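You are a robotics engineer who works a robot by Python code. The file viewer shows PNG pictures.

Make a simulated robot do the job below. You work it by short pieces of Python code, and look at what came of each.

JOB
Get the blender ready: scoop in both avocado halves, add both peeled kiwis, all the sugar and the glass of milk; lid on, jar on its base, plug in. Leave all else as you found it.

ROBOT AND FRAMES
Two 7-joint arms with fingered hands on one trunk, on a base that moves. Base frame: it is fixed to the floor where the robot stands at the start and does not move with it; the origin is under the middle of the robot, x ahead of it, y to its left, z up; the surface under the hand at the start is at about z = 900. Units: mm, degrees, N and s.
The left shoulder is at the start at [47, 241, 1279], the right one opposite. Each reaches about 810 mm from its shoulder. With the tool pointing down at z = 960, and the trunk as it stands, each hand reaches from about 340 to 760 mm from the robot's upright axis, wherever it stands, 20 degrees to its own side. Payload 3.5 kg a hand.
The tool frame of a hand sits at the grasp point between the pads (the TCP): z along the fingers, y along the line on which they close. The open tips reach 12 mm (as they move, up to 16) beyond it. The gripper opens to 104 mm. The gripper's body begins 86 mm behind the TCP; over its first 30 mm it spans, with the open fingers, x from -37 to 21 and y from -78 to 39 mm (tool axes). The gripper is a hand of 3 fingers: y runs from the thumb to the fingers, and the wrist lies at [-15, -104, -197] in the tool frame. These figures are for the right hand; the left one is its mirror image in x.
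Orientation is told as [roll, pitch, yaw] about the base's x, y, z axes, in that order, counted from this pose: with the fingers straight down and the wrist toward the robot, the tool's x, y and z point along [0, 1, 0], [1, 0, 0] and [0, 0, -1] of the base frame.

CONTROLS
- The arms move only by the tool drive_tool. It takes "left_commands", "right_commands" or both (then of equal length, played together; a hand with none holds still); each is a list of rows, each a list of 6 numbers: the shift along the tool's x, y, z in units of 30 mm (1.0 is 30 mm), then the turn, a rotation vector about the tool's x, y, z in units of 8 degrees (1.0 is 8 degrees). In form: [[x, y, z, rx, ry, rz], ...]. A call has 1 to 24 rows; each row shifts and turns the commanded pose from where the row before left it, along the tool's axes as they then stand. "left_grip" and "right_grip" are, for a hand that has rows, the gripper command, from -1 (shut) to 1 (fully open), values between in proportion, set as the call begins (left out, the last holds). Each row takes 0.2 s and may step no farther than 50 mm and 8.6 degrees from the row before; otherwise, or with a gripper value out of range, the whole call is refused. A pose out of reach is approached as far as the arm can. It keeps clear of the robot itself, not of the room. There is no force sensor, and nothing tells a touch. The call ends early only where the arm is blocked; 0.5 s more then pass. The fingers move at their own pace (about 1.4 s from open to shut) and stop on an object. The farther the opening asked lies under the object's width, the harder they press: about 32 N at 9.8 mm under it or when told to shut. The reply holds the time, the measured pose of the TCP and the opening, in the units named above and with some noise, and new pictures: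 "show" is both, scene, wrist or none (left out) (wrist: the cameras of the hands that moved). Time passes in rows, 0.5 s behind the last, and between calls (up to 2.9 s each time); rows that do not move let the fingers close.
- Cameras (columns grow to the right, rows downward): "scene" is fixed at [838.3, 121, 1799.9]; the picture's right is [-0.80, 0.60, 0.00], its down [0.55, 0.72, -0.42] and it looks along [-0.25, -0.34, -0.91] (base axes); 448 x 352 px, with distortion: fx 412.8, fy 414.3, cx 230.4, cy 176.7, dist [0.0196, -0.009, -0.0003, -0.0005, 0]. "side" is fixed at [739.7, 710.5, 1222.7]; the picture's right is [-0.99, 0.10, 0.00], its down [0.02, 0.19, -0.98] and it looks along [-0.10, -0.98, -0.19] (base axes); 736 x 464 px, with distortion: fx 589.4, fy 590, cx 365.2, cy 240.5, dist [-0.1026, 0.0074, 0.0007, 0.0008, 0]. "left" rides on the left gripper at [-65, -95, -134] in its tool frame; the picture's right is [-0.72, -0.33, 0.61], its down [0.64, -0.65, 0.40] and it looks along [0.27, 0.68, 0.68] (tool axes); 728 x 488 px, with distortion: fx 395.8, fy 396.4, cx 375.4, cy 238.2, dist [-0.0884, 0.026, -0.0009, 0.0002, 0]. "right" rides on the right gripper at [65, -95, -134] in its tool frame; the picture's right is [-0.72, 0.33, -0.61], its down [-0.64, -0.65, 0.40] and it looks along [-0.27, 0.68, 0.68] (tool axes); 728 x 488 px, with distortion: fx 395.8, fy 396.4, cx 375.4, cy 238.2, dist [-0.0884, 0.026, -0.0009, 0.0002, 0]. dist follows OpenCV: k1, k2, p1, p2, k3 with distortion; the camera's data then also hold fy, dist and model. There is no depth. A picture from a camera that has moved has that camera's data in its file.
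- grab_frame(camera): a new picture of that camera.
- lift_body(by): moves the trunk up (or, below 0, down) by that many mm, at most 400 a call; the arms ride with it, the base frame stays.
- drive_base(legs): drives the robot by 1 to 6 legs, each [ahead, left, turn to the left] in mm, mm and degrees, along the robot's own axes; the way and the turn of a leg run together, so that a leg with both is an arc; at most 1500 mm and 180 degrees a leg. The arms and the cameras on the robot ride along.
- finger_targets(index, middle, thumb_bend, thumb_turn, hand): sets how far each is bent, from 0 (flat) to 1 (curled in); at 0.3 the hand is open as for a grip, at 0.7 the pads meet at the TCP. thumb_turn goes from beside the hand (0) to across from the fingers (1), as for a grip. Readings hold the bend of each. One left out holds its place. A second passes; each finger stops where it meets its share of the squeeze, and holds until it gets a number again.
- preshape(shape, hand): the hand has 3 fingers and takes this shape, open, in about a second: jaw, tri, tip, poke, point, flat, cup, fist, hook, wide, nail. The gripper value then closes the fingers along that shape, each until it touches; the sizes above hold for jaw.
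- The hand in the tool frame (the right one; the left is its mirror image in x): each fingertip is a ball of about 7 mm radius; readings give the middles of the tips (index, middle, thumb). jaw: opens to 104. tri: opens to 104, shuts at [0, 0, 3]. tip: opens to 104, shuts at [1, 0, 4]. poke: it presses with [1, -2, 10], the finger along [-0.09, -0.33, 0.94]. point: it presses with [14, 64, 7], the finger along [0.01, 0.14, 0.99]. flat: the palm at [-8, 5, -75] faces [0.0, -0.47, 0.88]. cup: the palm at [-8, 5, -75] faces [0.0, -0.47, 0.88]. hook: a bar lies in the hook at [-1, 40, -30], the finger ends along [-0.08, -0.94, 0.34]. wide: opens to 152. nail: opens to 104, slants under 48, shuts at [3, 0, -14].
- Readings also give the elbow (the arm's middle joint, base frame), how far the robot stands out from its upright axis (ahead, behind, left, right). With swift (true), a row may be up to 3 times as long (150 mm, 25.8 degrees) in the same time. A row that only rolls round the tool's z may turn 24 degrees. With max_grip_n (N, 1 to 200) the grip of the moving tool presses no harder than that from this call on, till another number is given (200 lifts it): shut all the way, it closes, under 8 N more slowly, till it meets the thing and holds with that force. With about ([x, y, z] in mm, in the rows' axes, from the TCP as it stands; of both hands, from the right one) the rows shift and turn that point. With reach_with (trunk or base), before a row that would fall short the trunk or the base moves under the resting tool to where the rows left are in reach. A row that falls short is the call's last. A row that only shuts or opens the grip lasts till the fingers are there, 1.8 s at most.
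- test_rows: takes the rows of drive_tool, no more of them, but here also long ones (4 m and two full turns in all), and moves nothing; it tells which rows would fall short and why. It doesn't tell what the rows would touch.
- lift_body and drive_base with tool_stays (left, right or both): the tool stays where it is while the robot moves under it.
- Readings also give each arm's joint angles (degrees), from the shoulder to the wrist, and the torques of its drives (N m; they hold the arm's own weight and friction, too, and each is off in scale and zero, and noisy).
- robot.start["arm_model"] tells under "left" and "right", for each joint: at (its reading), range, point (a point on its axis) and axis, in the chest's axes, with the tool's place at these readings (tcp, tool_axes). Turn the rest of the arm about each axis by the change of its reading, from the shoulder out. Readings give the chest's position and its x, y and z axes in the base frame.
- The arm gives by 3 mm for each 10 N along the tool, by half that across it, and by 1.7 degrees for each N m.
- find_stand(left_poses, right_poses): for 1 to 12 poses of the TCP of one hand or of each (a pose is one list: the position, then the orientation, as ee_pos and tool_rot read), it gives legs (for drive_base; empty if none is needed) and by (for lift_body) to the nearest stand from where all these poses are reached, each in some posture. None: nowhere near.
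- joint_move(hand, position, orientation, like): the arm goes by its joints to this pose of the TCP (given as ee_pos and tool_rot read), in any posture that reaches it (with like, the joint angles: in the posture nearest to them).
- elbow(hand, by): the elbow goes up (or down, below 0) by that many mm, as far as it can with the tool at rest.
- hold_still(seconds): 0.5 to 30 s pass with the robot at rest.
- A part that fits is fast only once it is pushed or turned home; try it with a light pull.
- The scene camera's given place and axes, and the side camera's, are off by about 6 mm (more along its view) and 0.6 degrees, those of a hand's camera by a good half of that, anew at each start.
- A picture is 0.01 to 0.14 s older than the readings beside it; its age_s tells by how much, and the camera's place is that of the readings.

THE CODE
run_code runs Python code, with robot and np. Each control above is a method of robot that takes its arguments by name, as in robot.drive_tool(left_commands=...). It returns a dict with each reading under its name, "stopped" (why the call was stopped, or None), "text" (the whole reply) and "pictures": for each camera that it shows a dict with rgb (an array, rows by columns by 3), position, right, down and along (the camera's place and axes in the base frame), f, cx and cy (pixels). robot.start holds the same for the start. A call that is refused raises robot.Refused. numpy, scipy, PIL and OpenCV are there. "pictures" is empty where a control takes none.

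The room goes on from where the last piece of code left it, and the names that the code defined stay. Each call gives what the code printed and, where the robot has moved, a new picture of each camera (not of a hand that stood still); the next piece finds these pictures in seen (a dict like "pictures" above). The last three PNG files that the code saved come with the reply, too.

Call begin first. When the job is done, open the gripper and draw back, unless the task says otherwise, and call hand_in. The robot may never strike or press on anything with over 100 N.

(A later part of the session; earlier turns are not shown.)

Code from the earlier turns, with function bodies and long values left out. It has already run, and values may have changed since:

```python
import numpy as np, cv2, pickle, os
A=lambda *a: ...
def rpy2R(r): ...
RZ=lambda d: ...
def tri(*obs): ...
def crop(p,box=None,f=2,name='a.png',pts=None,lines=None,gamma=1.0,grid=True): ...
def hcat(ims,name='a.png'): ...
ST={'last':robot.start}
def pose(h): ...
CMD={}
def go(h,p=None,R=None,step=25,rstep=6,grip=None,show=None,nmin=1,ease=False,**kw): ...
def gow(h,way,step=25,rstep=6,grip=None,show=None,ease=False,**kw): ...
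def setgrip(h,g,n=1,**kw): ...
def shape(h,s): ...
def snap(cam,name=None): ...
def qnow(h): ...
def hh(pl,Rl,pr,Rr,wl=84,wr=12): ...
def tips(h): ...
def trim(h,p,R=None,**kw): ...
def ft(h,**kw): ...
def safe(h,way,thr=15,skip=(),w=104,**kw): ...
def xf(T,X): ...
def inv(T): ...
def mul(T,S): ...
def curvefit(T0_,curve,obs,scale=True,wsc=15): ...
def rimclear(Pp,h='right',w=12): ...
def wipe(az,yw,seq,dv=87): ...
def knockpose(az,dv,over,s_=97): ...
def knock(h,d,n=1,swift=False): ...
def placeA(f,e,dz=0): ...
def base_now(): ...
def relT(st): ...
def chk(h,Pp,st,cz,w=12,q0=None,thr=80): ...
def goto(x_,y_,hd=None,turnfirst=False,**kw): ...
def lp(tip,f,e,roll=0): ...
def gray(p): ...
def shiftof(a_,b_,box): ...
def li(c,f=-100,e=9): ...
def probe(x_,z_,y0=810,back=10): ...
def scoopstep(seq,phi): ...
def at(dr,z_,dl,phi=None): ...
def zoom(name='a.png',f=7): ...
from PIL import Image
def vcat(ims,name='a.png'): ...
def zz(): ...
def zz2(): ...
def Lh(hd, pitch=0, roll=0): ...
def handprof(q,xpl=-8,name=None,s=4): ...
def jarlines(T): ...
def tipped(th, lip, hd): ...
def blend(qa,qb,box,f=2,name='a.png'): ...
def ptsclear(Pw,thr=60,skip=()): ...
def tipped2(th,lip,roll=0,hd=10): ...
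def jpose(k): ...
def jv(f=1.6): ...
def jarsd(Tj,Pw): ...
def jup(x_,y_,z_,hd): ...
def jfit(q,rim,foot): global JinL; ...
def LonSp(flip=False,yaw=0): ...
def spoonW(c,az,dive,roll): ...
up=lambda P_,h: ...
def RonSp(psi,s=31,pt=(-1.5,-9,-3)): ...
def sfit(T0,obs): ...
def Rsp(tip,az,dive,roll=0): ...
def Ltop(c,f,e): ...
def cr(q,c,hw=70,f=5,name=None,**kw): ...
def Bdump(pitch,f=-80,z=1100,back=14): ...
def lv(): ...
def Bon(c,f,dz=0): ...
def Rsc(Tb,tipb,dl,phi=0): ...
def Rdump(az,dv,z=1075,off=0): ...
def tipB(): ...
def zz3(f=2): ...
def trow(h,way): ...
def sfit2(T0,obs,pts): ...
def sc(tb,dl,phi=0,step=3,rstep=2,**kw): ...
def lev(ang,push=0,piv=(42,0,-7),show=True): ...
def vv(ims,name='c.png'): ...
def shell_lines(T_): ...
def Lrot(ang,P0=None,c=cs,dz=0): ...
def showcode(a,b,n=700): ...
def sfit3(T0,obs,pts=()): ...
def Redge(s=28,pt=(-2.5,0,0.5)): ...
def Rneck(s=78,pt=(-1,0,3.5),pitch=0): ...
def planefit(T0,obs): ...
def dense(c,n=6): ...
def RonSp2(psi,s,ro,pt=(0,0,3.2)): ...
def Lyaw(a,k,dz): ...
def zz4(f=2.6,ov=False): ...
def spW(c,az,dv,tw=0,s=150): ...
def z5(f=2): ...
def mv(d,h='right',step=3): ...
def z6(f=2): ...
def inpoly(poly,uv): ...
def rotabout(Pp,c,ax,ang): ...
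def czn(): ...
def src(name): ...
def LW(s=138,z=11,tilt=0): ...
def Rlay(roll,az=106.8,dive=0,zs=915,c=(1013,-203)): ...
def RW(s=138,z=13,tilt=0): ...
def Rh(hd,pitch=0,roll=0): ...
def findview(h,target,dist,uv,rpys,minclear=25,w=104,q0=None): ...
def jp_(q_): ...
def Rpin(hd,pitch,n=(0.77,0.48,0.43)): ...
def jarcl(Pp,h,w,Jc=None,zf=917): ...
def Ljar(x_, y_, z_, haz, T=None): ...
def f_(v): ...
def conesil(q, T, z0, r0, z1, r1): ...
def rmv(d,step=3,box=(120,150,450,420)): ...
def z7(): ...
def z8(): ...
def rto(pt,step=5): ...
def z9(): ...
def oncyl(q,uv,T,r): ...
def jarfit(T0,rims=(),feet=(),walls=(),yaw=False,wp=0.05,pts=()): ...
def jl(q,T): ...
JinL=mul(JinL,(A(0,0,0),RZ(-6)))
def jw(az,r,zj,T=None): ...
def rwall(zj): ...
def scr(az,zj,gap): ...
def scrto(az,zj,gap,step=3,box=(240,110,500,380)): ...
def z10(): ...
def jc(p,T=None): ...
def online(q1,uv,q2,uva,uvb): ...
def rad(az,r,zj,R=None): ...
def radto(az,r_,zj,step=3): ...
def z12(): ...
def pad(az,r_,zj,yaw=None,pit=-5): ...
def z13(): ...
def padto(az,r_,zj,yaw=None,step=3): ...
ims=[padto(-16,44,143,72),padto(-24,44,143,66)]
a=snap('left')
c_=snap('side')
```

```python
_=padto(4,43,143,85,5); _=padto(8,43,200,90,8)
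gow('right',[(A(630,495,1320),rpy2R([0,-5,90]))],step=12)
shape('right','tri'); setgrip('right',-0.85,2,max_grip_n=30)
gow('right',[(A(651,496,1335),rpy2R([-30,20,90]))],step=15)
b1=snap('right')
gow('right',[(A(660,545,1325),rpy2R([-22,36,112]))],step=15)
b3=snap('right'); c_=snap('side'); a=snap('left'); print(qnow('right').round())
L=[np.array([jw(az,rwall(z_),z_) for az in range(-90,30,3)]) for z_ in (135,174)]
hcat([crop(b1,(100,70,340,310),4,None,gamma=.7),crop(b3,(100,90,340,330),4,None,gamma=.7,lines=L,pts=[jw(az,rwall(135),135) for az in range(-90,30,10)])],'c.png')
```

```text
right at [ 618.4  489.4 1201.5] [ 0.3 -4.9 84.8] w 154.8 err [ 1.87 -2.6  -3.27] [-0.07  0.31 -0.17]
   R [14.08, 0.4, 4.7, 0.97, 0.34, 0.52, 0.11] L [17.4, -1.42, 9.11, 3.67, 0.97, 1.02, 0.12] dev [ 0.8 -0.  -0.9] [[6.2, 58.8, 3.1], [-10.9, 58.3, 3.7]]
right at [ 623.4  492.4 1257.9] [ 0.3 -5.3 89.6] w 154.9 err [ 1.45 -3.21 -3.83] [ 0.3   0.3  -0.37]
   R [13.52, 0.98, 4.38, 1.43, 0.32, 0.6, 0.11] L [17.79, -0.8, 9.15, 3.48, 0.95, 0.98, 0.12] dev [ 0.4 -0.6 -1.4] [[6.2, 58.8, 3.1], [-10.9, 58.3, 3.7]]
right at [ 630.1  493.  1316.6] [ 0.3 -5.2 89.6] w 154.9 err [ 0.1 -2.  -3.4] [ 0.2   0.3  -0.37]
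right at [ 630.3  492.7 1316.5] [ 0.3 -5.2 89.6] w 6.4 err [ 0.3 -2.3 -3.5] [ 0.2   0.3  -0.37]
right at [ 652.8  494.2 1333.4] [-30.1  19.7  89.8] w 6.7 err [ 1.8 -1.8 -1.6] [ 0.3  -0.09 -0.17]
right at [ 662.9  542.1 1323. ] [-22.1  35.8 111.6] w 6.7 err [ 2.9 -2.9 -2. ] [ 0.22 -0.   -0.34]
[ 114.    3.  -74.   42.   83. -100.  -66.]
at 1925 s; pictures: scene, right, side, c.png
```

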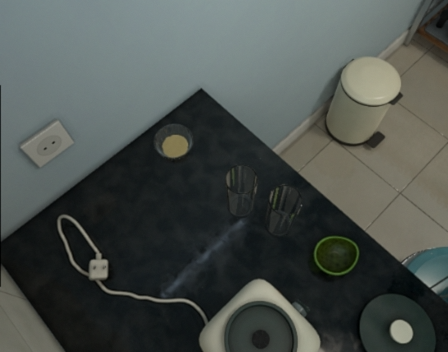

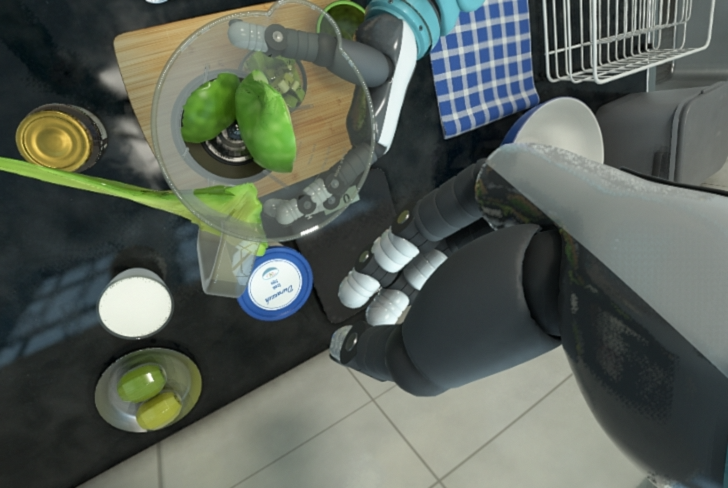

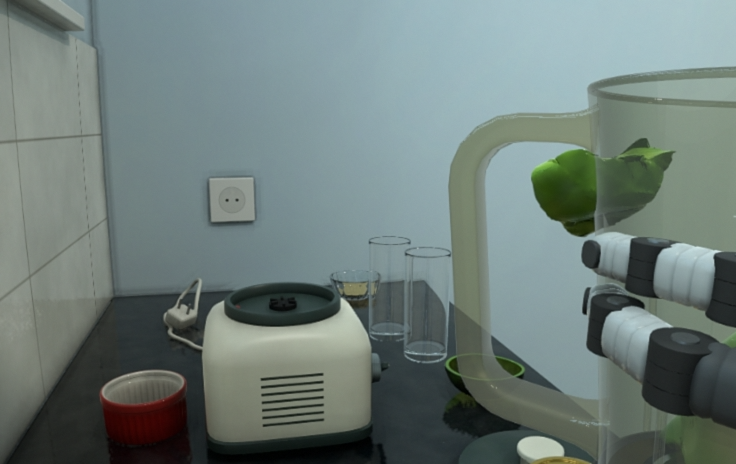

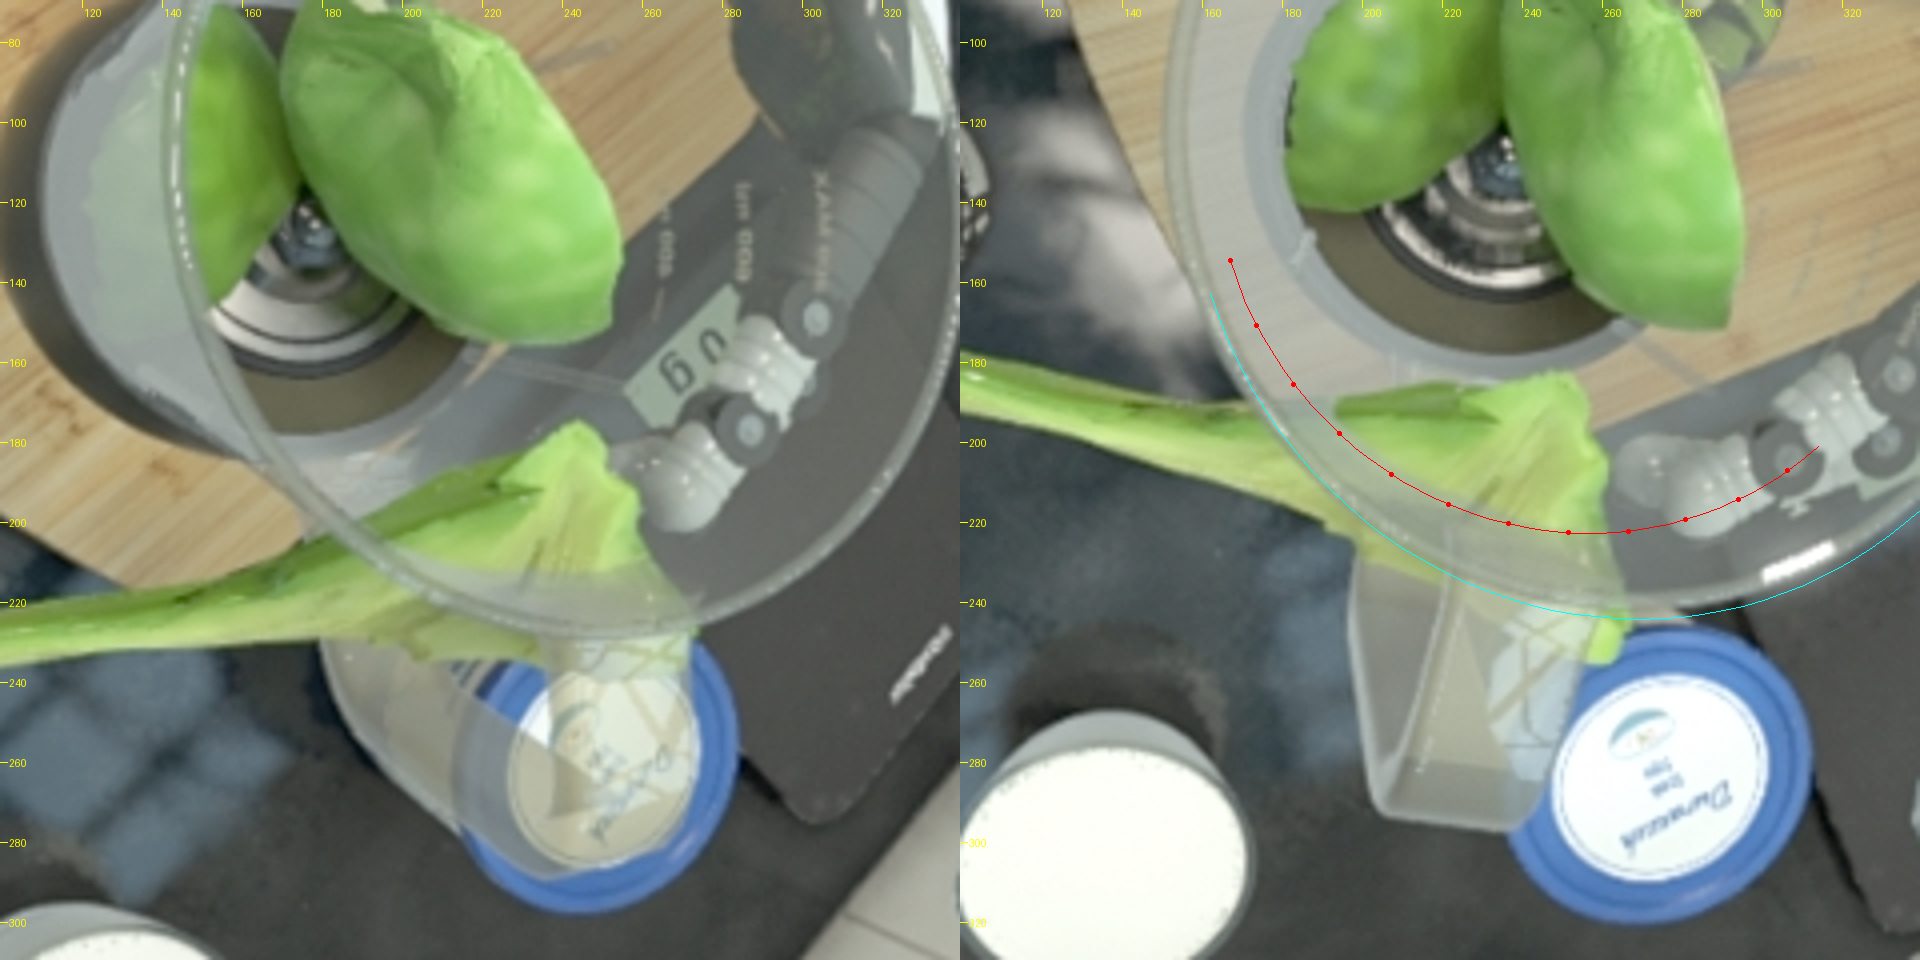

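```python
for nm,u1,u2 in [('inner corner',(243,175),(249,183)),('notch',(223,188),(227,190)),('outer edge',(203,233),(199,229)),('dot',(191,230),(191,221)),('far tip',(272,226),(266,246)),('tail mark',(145,219),(143,191))]:
    p_,res=tri((b1,u1),(b3,u2)); print(nm,p_.round(),np.round(res,1),jc(p_))
p_,res=tri((b3,(260,255)),(c_,(532,178))); print('far outer',p_.round(),res,jc(p_))
p_,res=tri((b3,(200,230)),(c_,(585,235))); print('low outer',p_.round(),res,jc(p_))
hcat([crop(a,(330,140,630,420),3,None,gamma=.7),crop(c_,(500,90,736,290),4,None,gamma=.7)],'c.png')
```

```text
inner corner [ 615.  528. 1214.] [0.3 0.3] az -37 r 30 zj 154 (wall 59)
notch [ 617.  516. 1205.] [0.5 0.5] az -49 r 40 zj 145 (wall 58)
outer edge [ 642.  495. 1184.] [0.7 0.7] az -45 r 72 zj 124 (wall 56)
dot [ 638.  491. 1177.] [0.2 0.2] az -50 r 72 zj 117 (wall 56)
far tip [ 659.  530. 1207.] [0.5 0.5] az -13 r 70 zj 147 (wall 58)
tail mark [ 609.  470. 1193.] [0.1 0.1] az -77 r 78 zj 133 (wall 57)
far outer [ 666.  526. 1199.] [1.1, 1.1] az -15 r 77 zj 139 (wall 58)
low outer [ 638.  498. 1176.] [7.7, 7.7] az -45 r 67 zj 116 (wall 55)
at 1925 s; pictures: c.png
```

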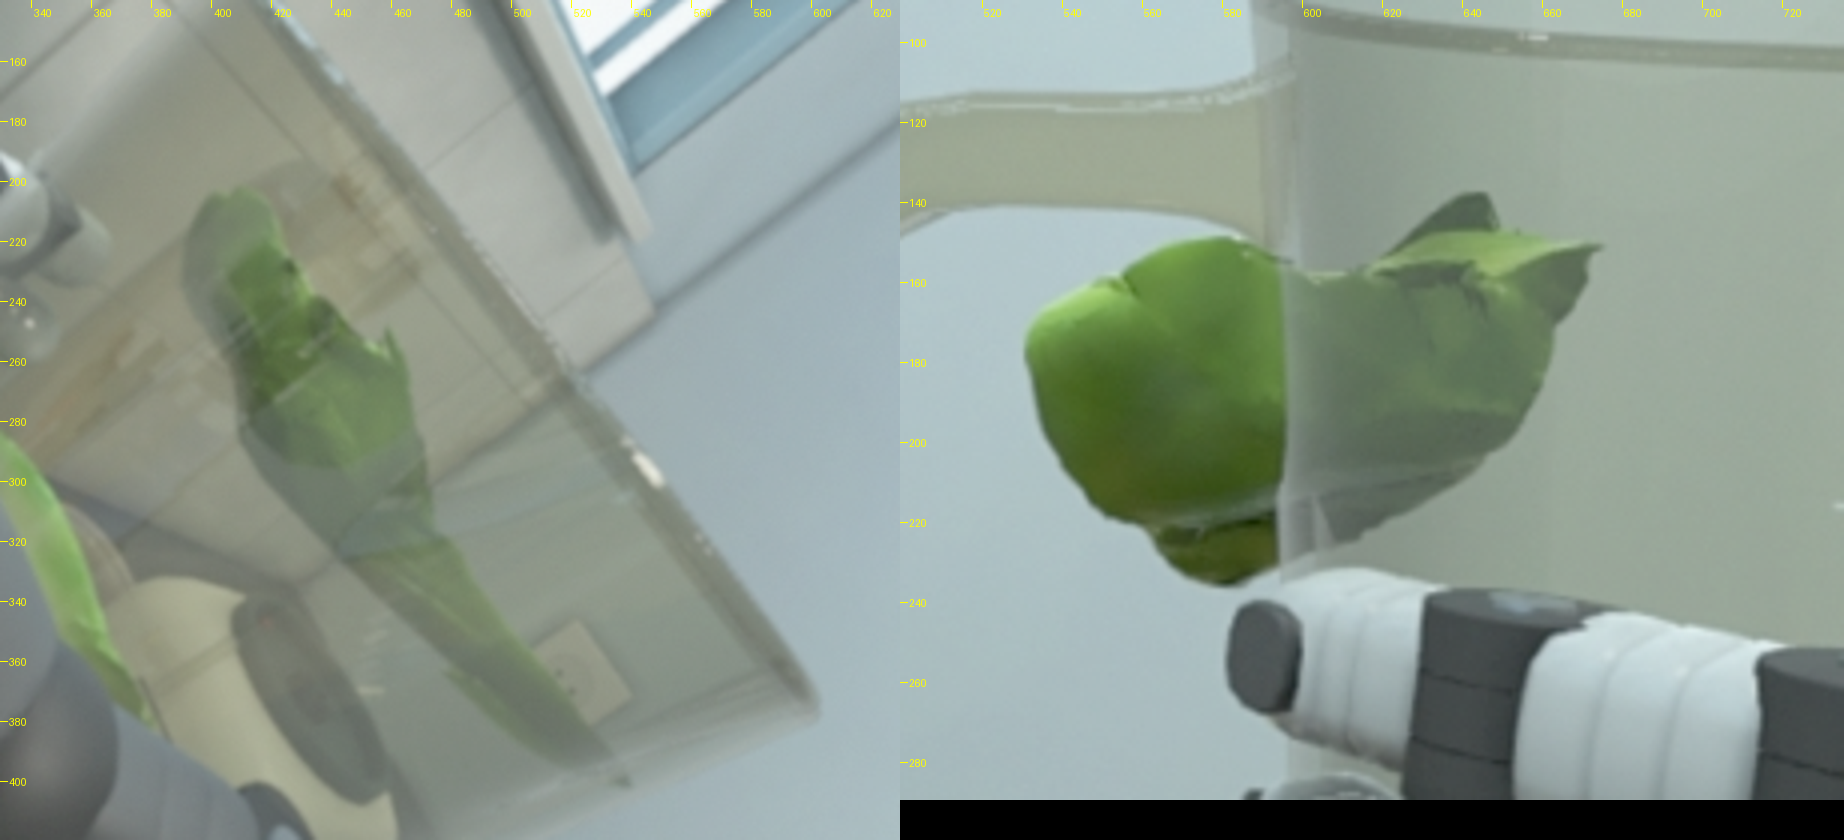

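```python
gow('right',[(A(651,496,1335),rpy2R([-30,20,90]))],step=15)
safe('right',[(A(630,495,1320),[0,-5,90]),(A(610,490,1320),[0,-10,50])],thr=10,w=5,step=15)
setgrip('right',1,1,max_grip_n=200)
r=ft('right',index=0.0,middle=0.45,thumb_bend=0.1,thumb_turn=0.0)
r=ft('right',index=0.0,middle=0.45,thumb_bend=0.1,thumb_turn=0.0)
print(r['right_fingertips'],r['right_bend'],qnow('right').round())
MT=A(r['right_fingertips'][1])
for rpy in ([0,0,10],[0,-10,10],[10,-10,10],[10,0,10],[10,-10,20],[20,-10,20]):
    R_=rpy2R(rpy); p_=jw(-17,85,139)-R_@MT
    print(rpy,p_.round(),chk('right',(p_,R_),base_now(),czn(),w=104,thr=-100,q0=A(70,30,-45,110,50,-95,50))[:2],(R_@A(0,0,1)).round(2),hh(*CMD['left'],p_,R_,100,104))
```

```text
right at [ 653.3  492.3 1331. ] [-30.3  19.8  89.4] w 6.7 err [ 2.3 -3.7 -4. ] [ 0.2  -0.28 -0.5 ]
right at [ 611.8  487.3 1317.7] [  0.  -10.   49.9] w 6.7 err [ 1.8 -2.7 -2.3] [ 0.   0.  -0.1]
right at [ 613.5  487.  1317.1] [  0.  -10.1  49.9] w 97.4 err [ 3.5 -3.  -2.9] [ 0.08 -0.06 -0.1 ]
[[11.1, 95.5, -25.3], [-10.3, 40.1, 4.1], [99.7, -51.2, -59.4]] [0.0, 0.44, 0.27, 0.19] [101.  42. -62. 100.  78. -80.  28.]
[0, 0, 10] [ 631.  524. 1203.] ([81, 20, -53, 94, 40, -109, 60], 0.0) [ 0.  0. -1.] (23, 'hand8', 'hand8')
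[0, -10, 10] [ 631.  524. 1196.] ([78, 22, -55, 104, 31, -107, 64], 0.0) [ 0.17  0.03 -0.98] (24, 'hand8', 'hand8')
[10, -10, 10] [ 631.  523. 1198.] ([73, 26, -49, 108, 34, -101, 66], 0.0) [ 0.14  0.2  -0.97] (25, 'hand8', 'hand8')
[10, 0, 10] [ 631.  524. 1205.] ([77, 23, -47, 99, 43, -104, 64], 0.1) [-0.03  0.17 -0.98] (24, 'hand8', 'hand8')
[10, -10, 20] [ 631.  516. 1198.] ([71, 30, -46, 109, 40, -94, 56], 0.0) [ 0.1   0.22 -0.97] (22, 'hand8', 'hand8')
[20, -10, 20] [ 631.  515. 1199.] ([65, 33, -40, 110, 45, -86, 57], 0.1) [ 0.04  0.38 -0.93] (23, 'hand8', 'hand8')
at 1937 s; pictures: scene, right, side
```

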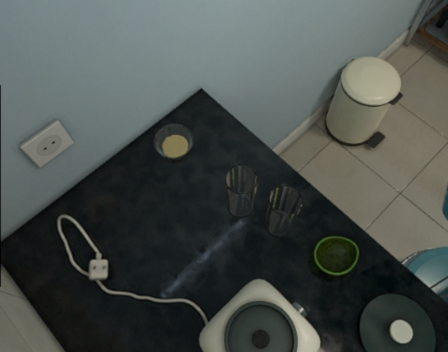

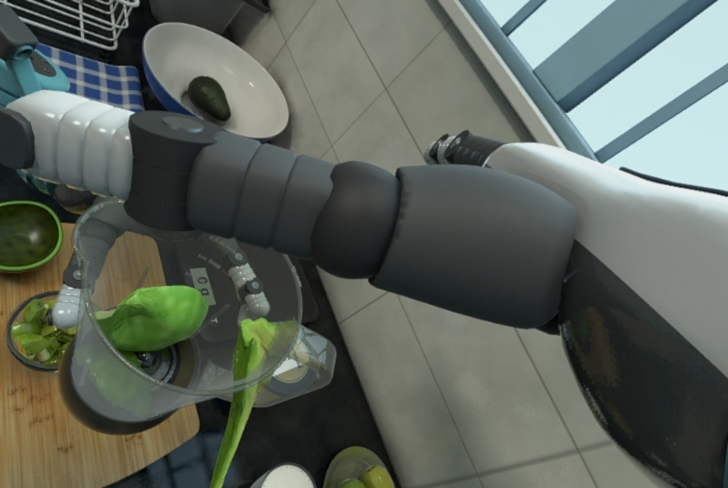

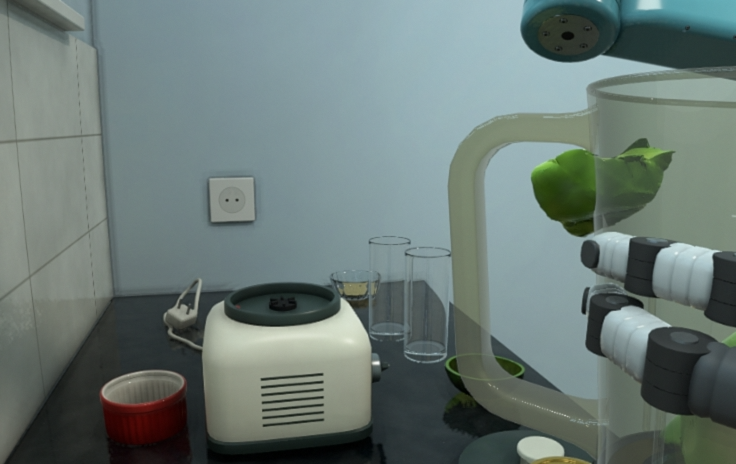

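```python
src('jarlines')
TJn=mul(pose('left'),JinL)
T2=(TJn[0],TJn[1]@RZ(6))
hcat([crop(b1,(130,150,310,330),5,None,gamma=.7,lines=jarlines(T2)),crop(b3,(130,150,310,330),5,None,gamma=.7,lines=jarlines(T2))],'c.png')
e=-T2[1][:,0]; print(np.degrees(np.arctan2(e[1],e[0])))
```

```text
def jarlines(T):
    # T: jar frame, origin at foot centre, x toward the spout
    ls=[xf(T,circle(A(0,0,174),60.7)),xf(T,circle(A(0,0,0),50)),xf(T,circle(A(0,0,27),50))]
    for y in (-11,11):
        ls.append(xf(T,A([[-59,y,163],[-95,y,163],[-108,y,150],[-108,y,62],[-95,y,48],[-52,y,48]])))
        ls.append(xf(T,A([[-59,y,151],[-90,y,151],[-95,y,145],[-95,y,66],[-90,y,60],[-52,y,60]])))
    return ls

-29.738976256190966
at 1937 s; pictures: c.png
```

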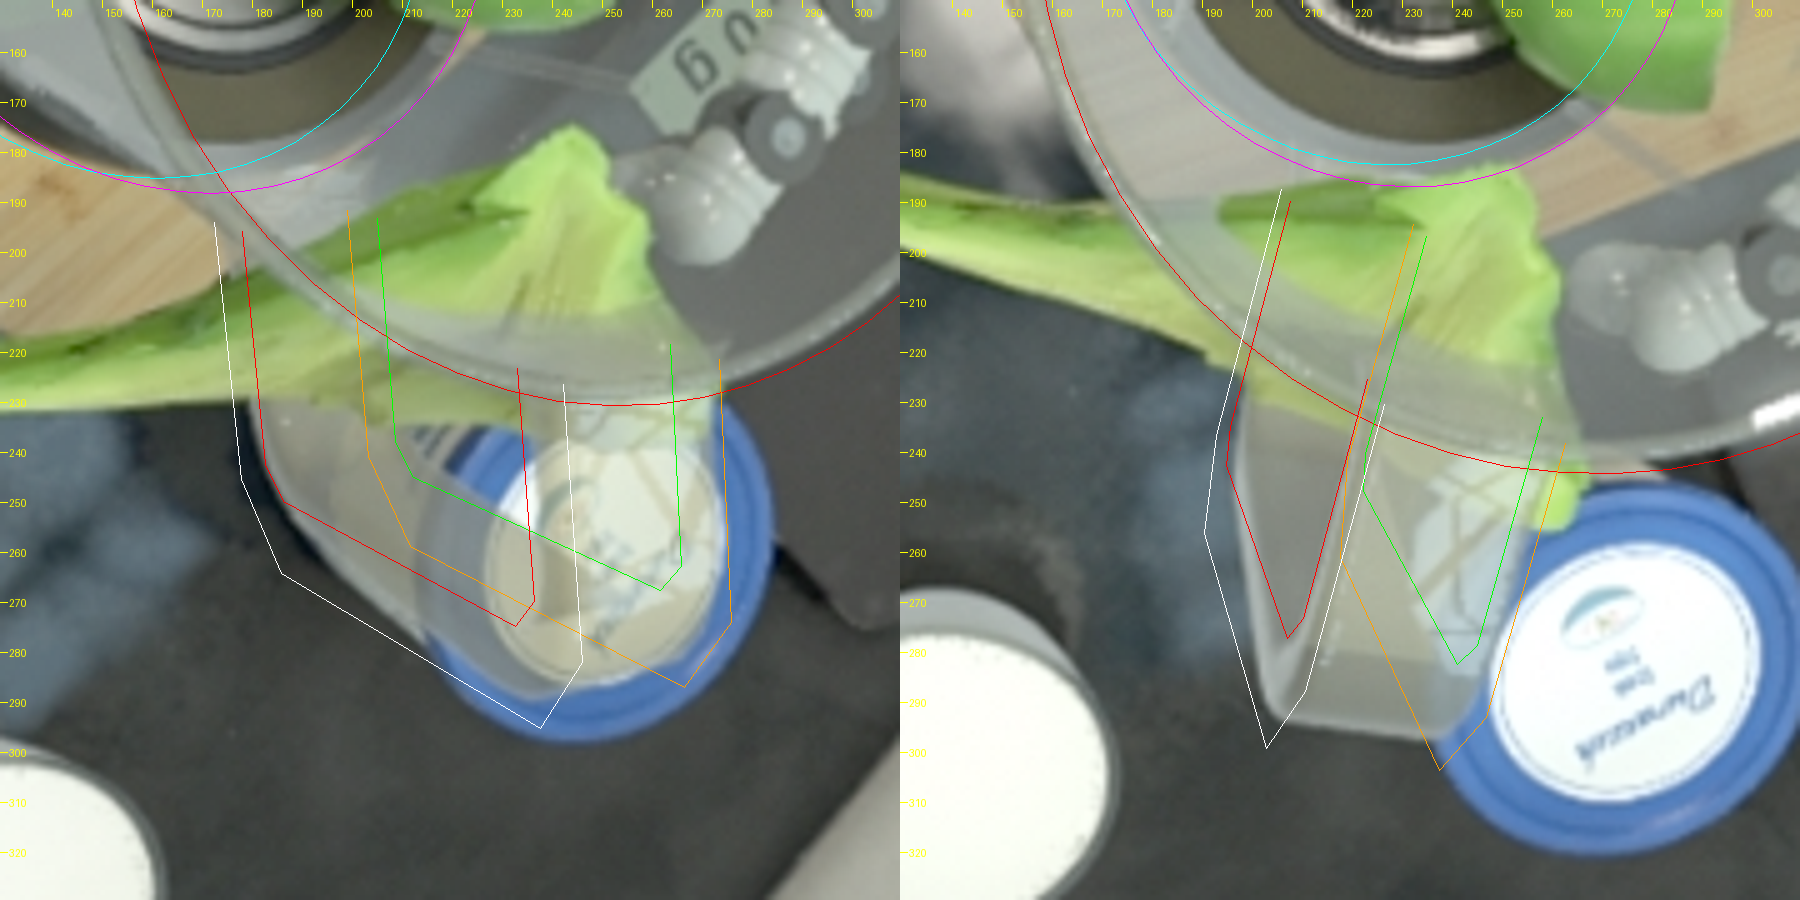

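```python
JinL=(JinL[0]+pose('left')[1].T@A(-1.5,0,0),JinL[1]@RZ(6))
def hj(hr,ht,zj):
    T=mul(pose('left'),JinL); return xf(T,A(-hr,-ht,zj))[0]
print(jc(hj(80,20,140)))
r=ft('right',middle=0.52); print(r['right_fingertips'],r['right_bend'])
MT=A(r['right_fingertips'][1])
Rf=rpy2R([0,5,40])
def fin(hr,ht,zj,R=None):
    R=Rf if R is None else R
    return (hj(hr,ht,zj)-R@MT,R)
p_,R_=fin(88,32,215); print(chk('right',(p_,R_),base_now(),czn(),w=104,thr=-100),chk('right',fin(88,32,138),base_now(),czn(),w=104,thr=-100))
gow('right',[(p_+A(0,0,30),R_),(p_,R_)],step=10); trim('right',p_); offR=CMD['right'][0]-p_
def z14():
    a=crop(snap('left'),(300,110,600,390),2,None,gamma=.7); b=crop(snap('side'),(440,20,736,300),2,None,gamma=.8); c_=crop(snap('right'),(200,200,470,480),2,None,gamma=.7)
    im=Image.new('RGB',(a.width+b.width+c_.width,a.height)); im.paste(a,(0,0)); im.paste(b,(a.width,0)); im.paste(c_,(a.width+b.width,0)); return im
def finto(hr,ht,zj,step=3,R=None):
    p,R=fin(hr,ht,zj,R); go('right',p+offR,R,step=step,rstep=3); r=ST['last']
    t=xf(inv(mul(pose('left'),JinL)),tips('right')[1])[0]
    print('   R',r['right_joint torques'],'L',r['left_joint torques'],'tip hr,ht,zj',(t*A(-1,-1,1)).round(1),r['right_fingertips'][1])
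    return z14()
vv([finto(88,32,170,6),finto(88,30,140,5)])
```

```text
az -16 r 82 zj 140 (wall 58)
[[11.1, 95.5, -25.3], [-11.3, 29.8, 3.8], [108.3, -41.8, -87.9]] [0.0, 0.52, 0.11, 0.0]
([104, 26, -69, 76, 77, -89, 29], 0.0, {}) ([96, 30, -72, 84, 72, -82, 33], 0.0, {})
right at [ 654.2  516.1 1278.2] [-0.2  4.9 39.7] w 165.1 err [ 2.4  -3.82 -3.42] [-0.09 -0.2  -0.28]
right at [ 651.6  522.1 1281.9] [-0.2  4.9 39.7] w 165.1 err [ 2.21 -1.63 -3.15] [-0.09 -0.2  -0.28]
right at [ 651.8  520.3 1237.9] [-0.2  4.9 39.7] w 165.4 err [ 2.34 -3.67 -2.15] [-0.09 -0.2  -0.28]
   R [14.31, -0.59, 4.85, 0.4, -0.25, 0.42, 0.12] L [17.26, -0.97, 9.37, 3.38, 0.98, 0.93, 0.1] tip hr,ht,zj [ 87.9  32.3 171.3] [-11.3, 29.8, 3.8]
right at [ 651.1  518.6 1207.1] [-0.1  4.9 39.7] w 165.4 err [ 2.52 -3.36 -3.04] [-0.01 -0.14 -0.29]
   R [14.84, 0.62, 5.27, 0.75, -0.3, 0.55, 0.04] L [17.71, -1.03, 9.47, 3.21, 0.99, 1.0, 0.11] tip hr,ht,zj [ 87.9  30.1 140.7] [-11.3, 29.8, 3.8]
at 1944 s; pictures: scene, right, side, c.png
```

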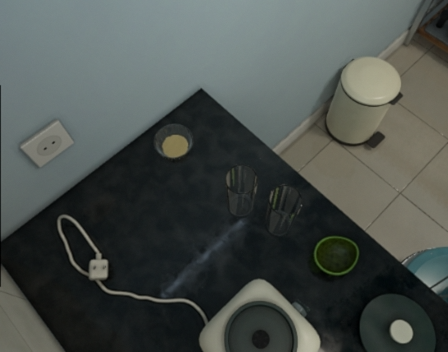

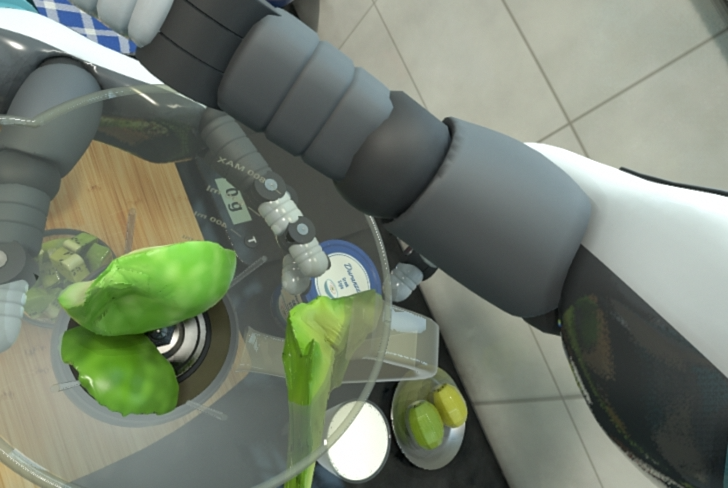

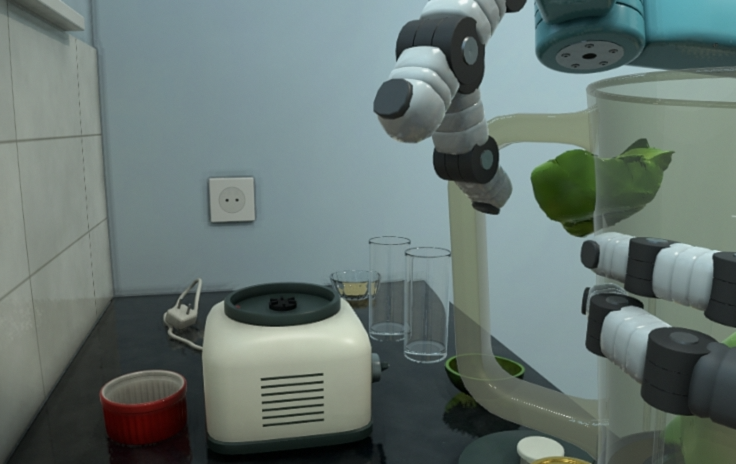

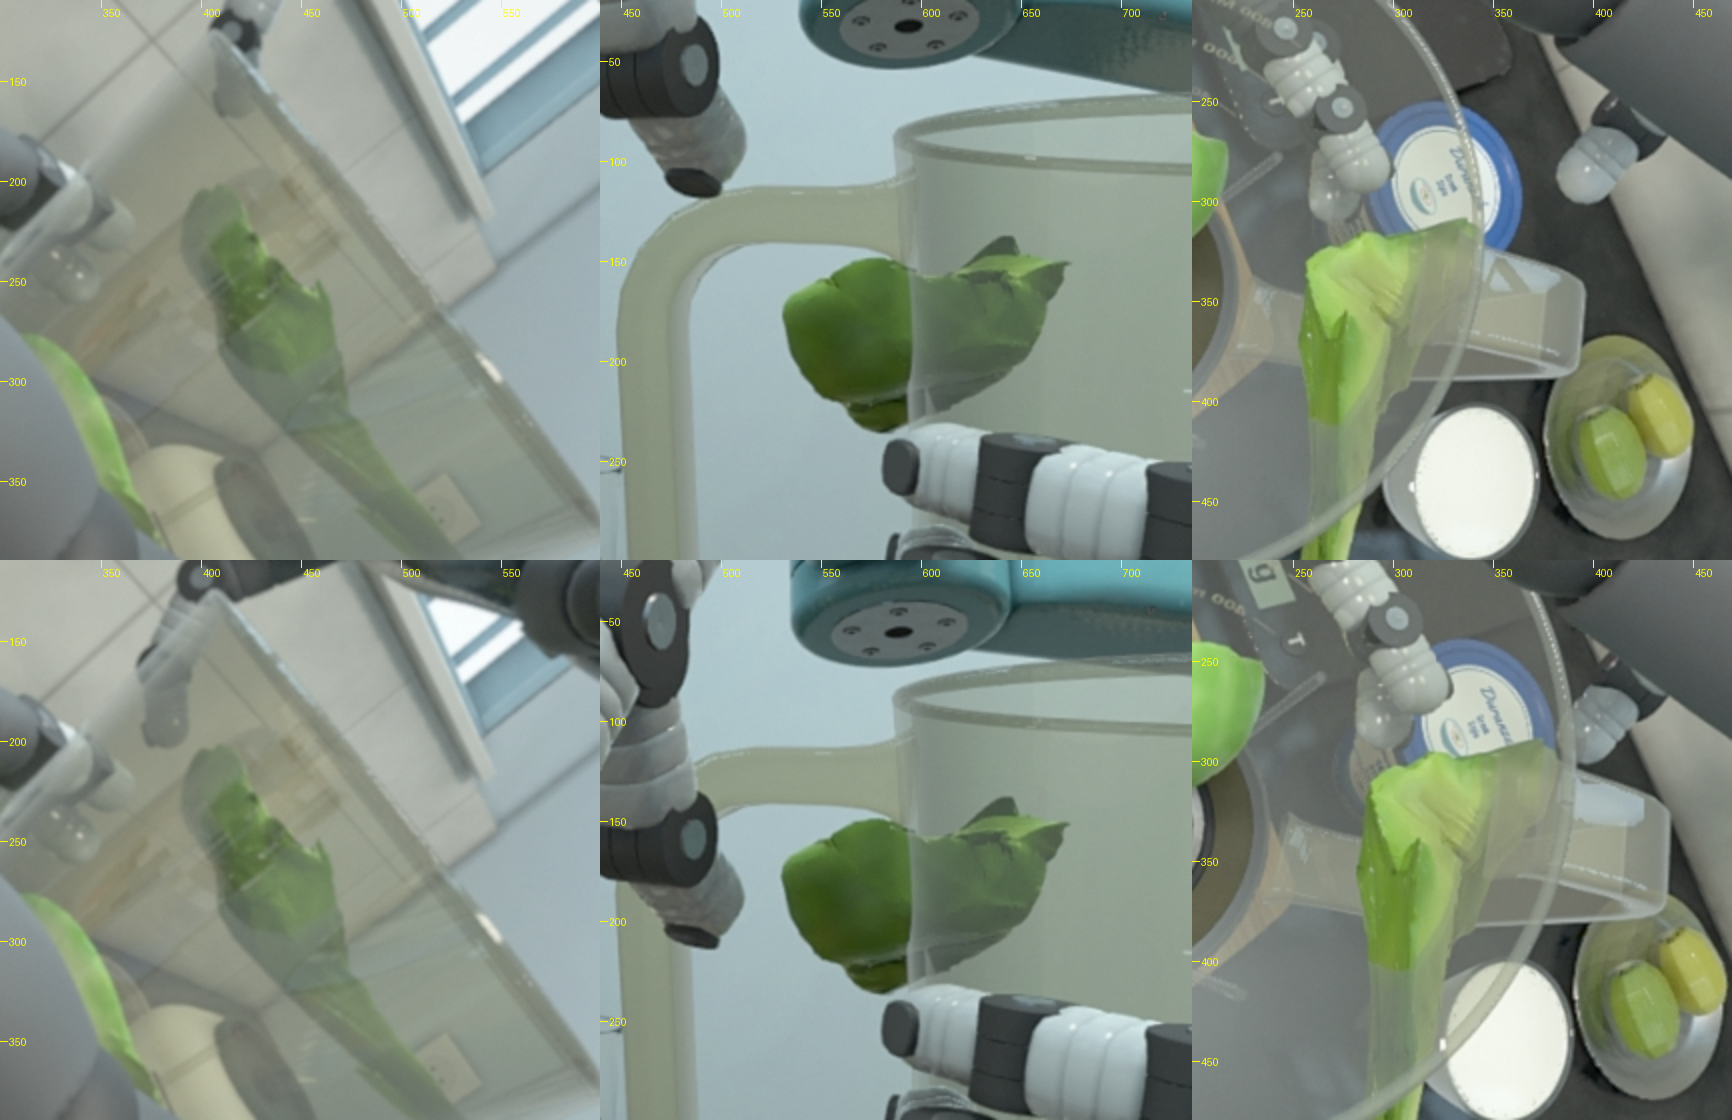

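```python
ims=[finto(86,13,138,4),finto(78,12,138),finto(72,12,138)]
vv(ims)
```

```text
right at [ 641.7  506.  1204.4] [-0.2  4.9 39.7] w 165.5 err [ 3.08 -2.39 -3.49] [-0.09 -0.2  -0.28]
   R [13.65, 0.28, 5.15, 0.27, -0.15, 0.46, 0.03] L [17.56, -0.89, 9.05, 3.36, 0.96, 0.97, 0.1] tip hr,ht,zj [ 86.1  14.7 137.8] [-11.3, 29.8, 3.8]
right at [ 633.   509.  1205.6] [ 0.   4.9 39.7] w 165.5 err [ 2.03 -2.29 -2.47] [ 0.06 -0.08 -0.3 ]
   R [13.8, -0.01, 5.03, 1.07, 0.0, 0.56, 0.07] L [17.2, -0.93, 9.21, 2.82, 0.98, 0.73, 0.1] tip hr,ht,zj [ 77.4  14.6 138.5] [-10.9, 31.1, 4.0]
right at [ 628.9  511.7 1205.4] [ 0.   4.9 39.7] w 165.5 err [ 3.43 -2.55 -2.87] [ 0.06 -0.08 -0.3 ]
   R [14.09, -1.38, 4.98, 1.49, 0.33, 0.49, 0.13] L [17.32, -0.82, 9.41, 2.86, 1.05, 0.45, 0.14] tip hr,ht,zj [ 74.1  15.1 137.3] [-12.0, 31.9, 5.1]
at 1948 s; pictures: scene, right, side, c.png
```

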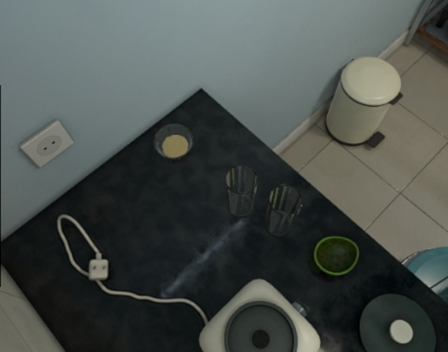

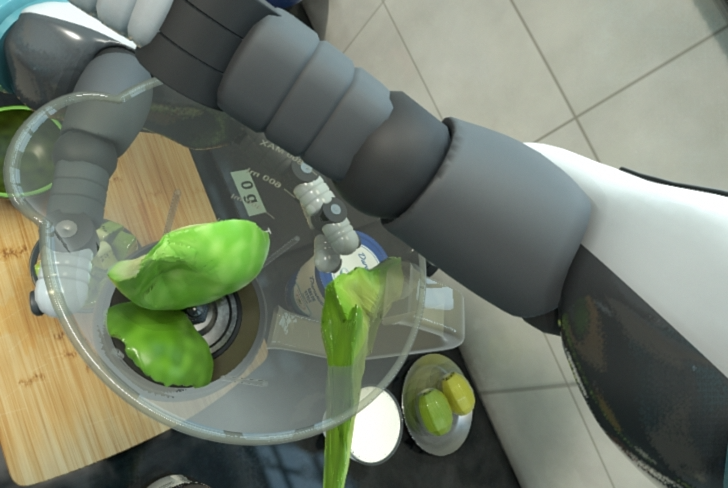

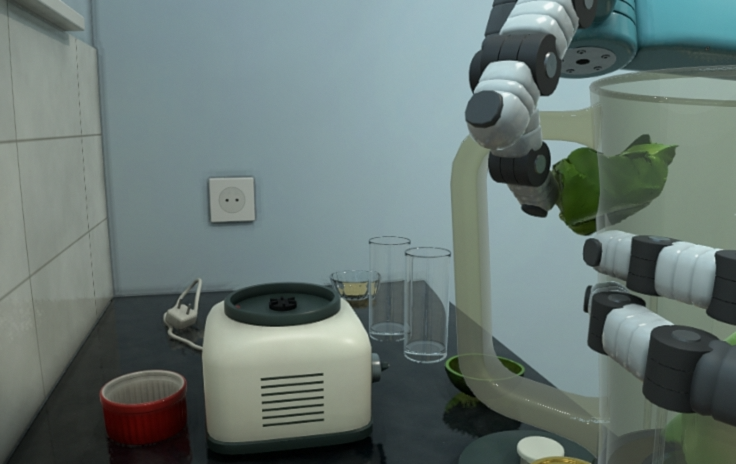

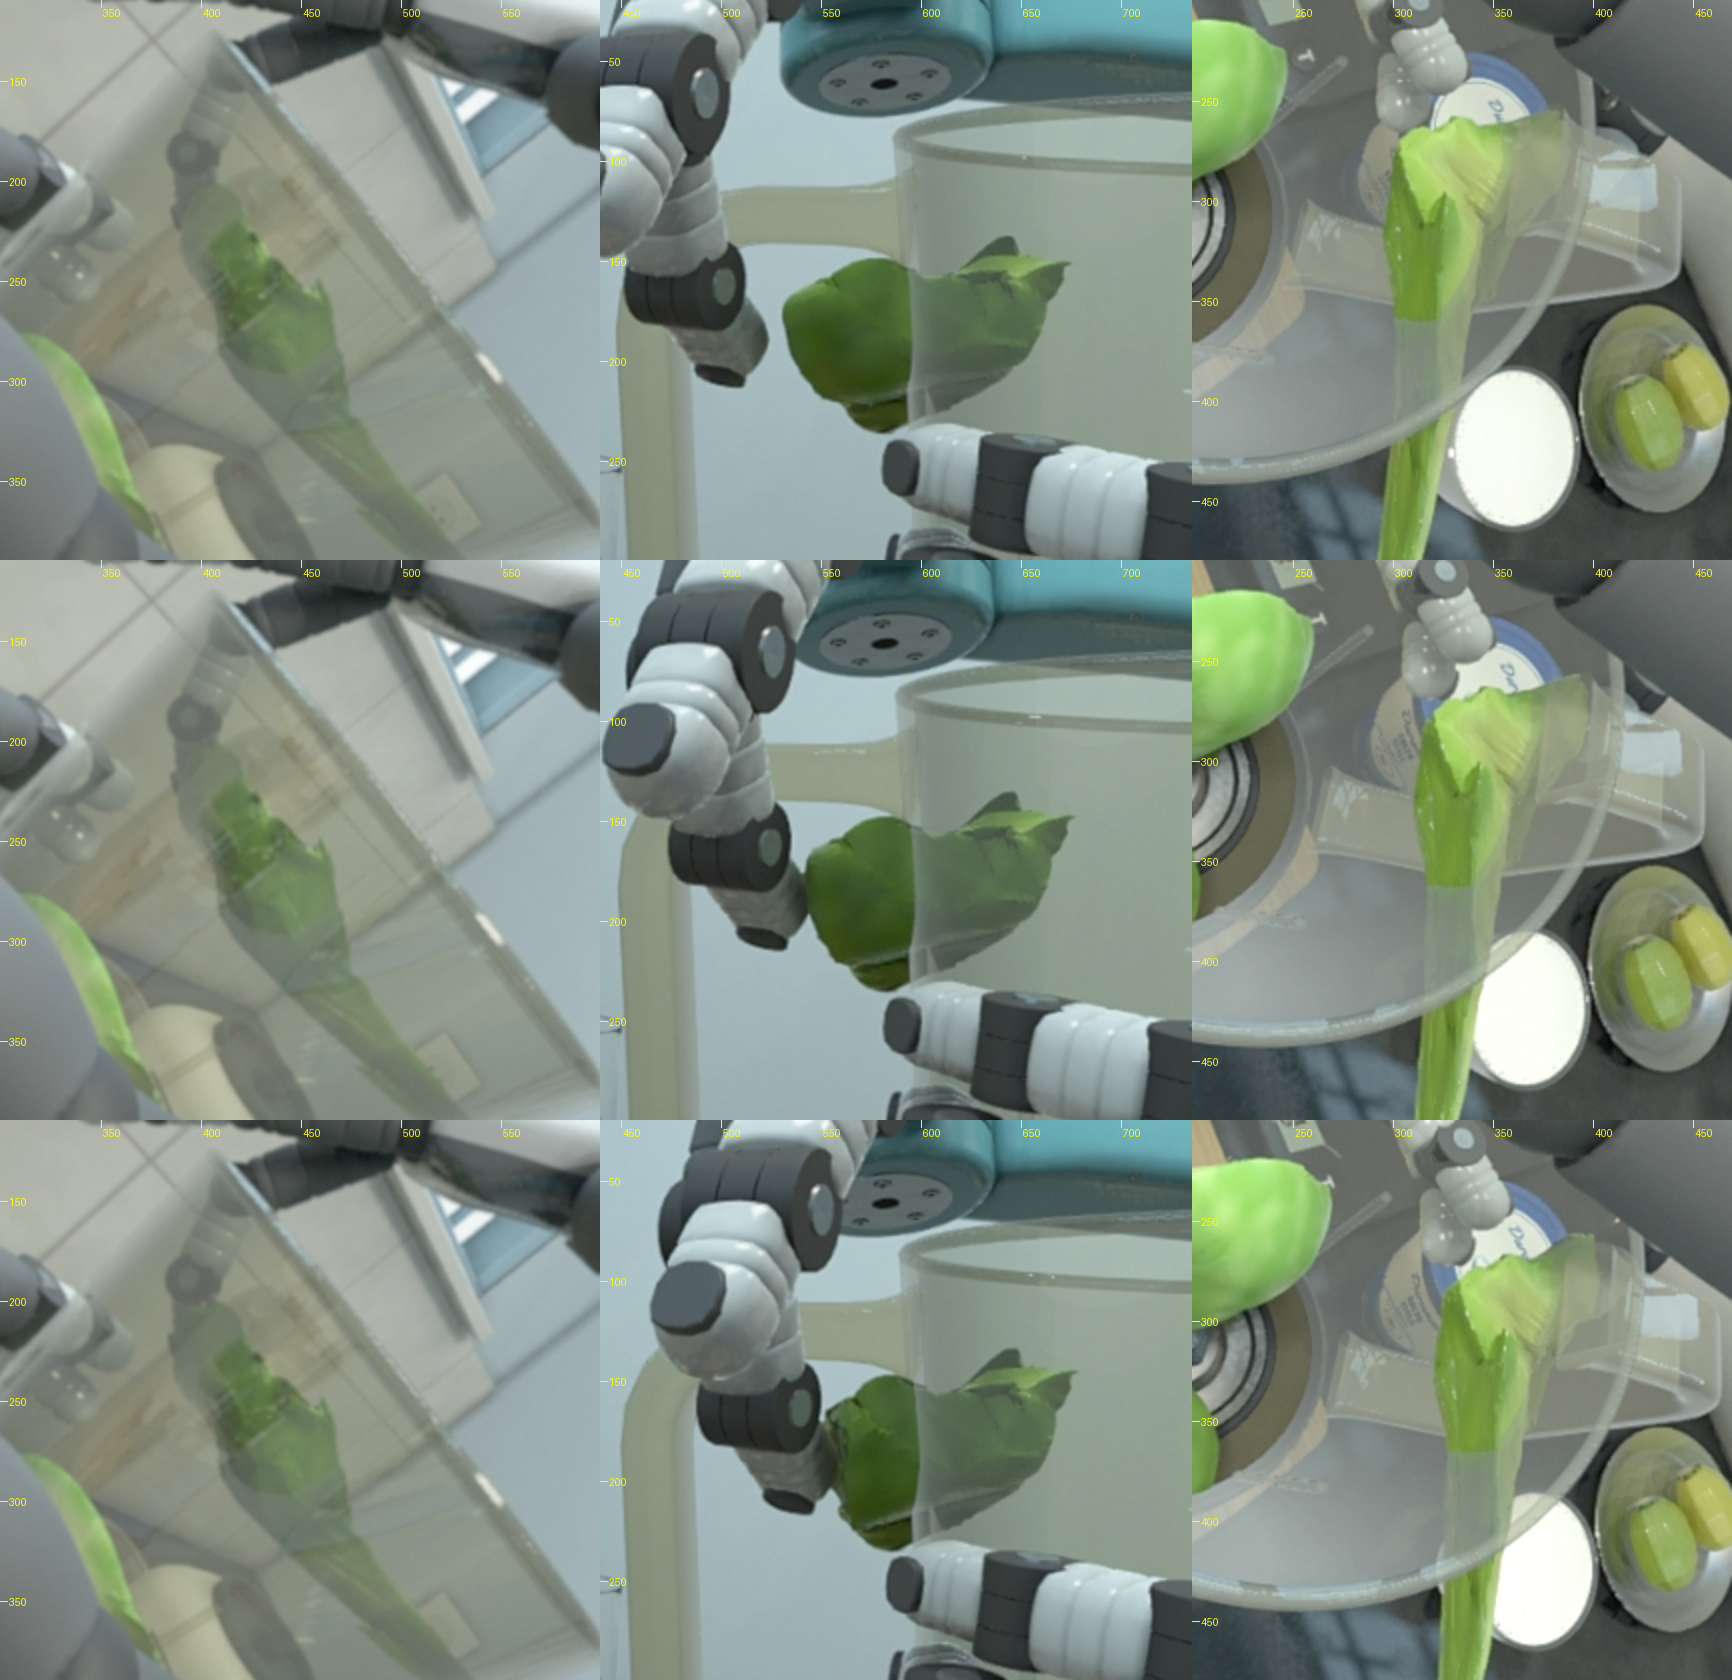

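```python
ims=[finto(66,11,139),finto(61,10,139)]
vv(ims)
```

```text
right at [ 623.9  512.4 1206. ] [-0.2  5.  39.4] w 165.6 err [ 4.44 -4.16 -3.04] [-0.15 -0.13 -0.58]
   R [14.32, -1.97, 5.31, 2.03, 0.77, 0.64, 0.11] L [17.02, -0.71, 9.36, 2.41, 1.06, 0.18, 0.15] tip hr,ht,zj [ 70.   14.9 137.5] [-11.5, 33.4, 5.0]
right at [ 619.1  513.7 1205. ] [-0.3  4.8 39.2] w 165.6 err [ 4.96 -4.52 -4.36] [-0.1  -0.34 -0.77]
   R [13.57, -3.31, 5.28, 2.53, 1.34, 0.75, 0.21] L [17.31, -0.82, 9.67, 2.26, 1.12, -0.16, 0.19] tip hr,ht,zj [ 68.8  15.6 135.3] [-12.2, 36.6, 4.1]
at 1949 s; pictures: scene, right, side, c.png
```

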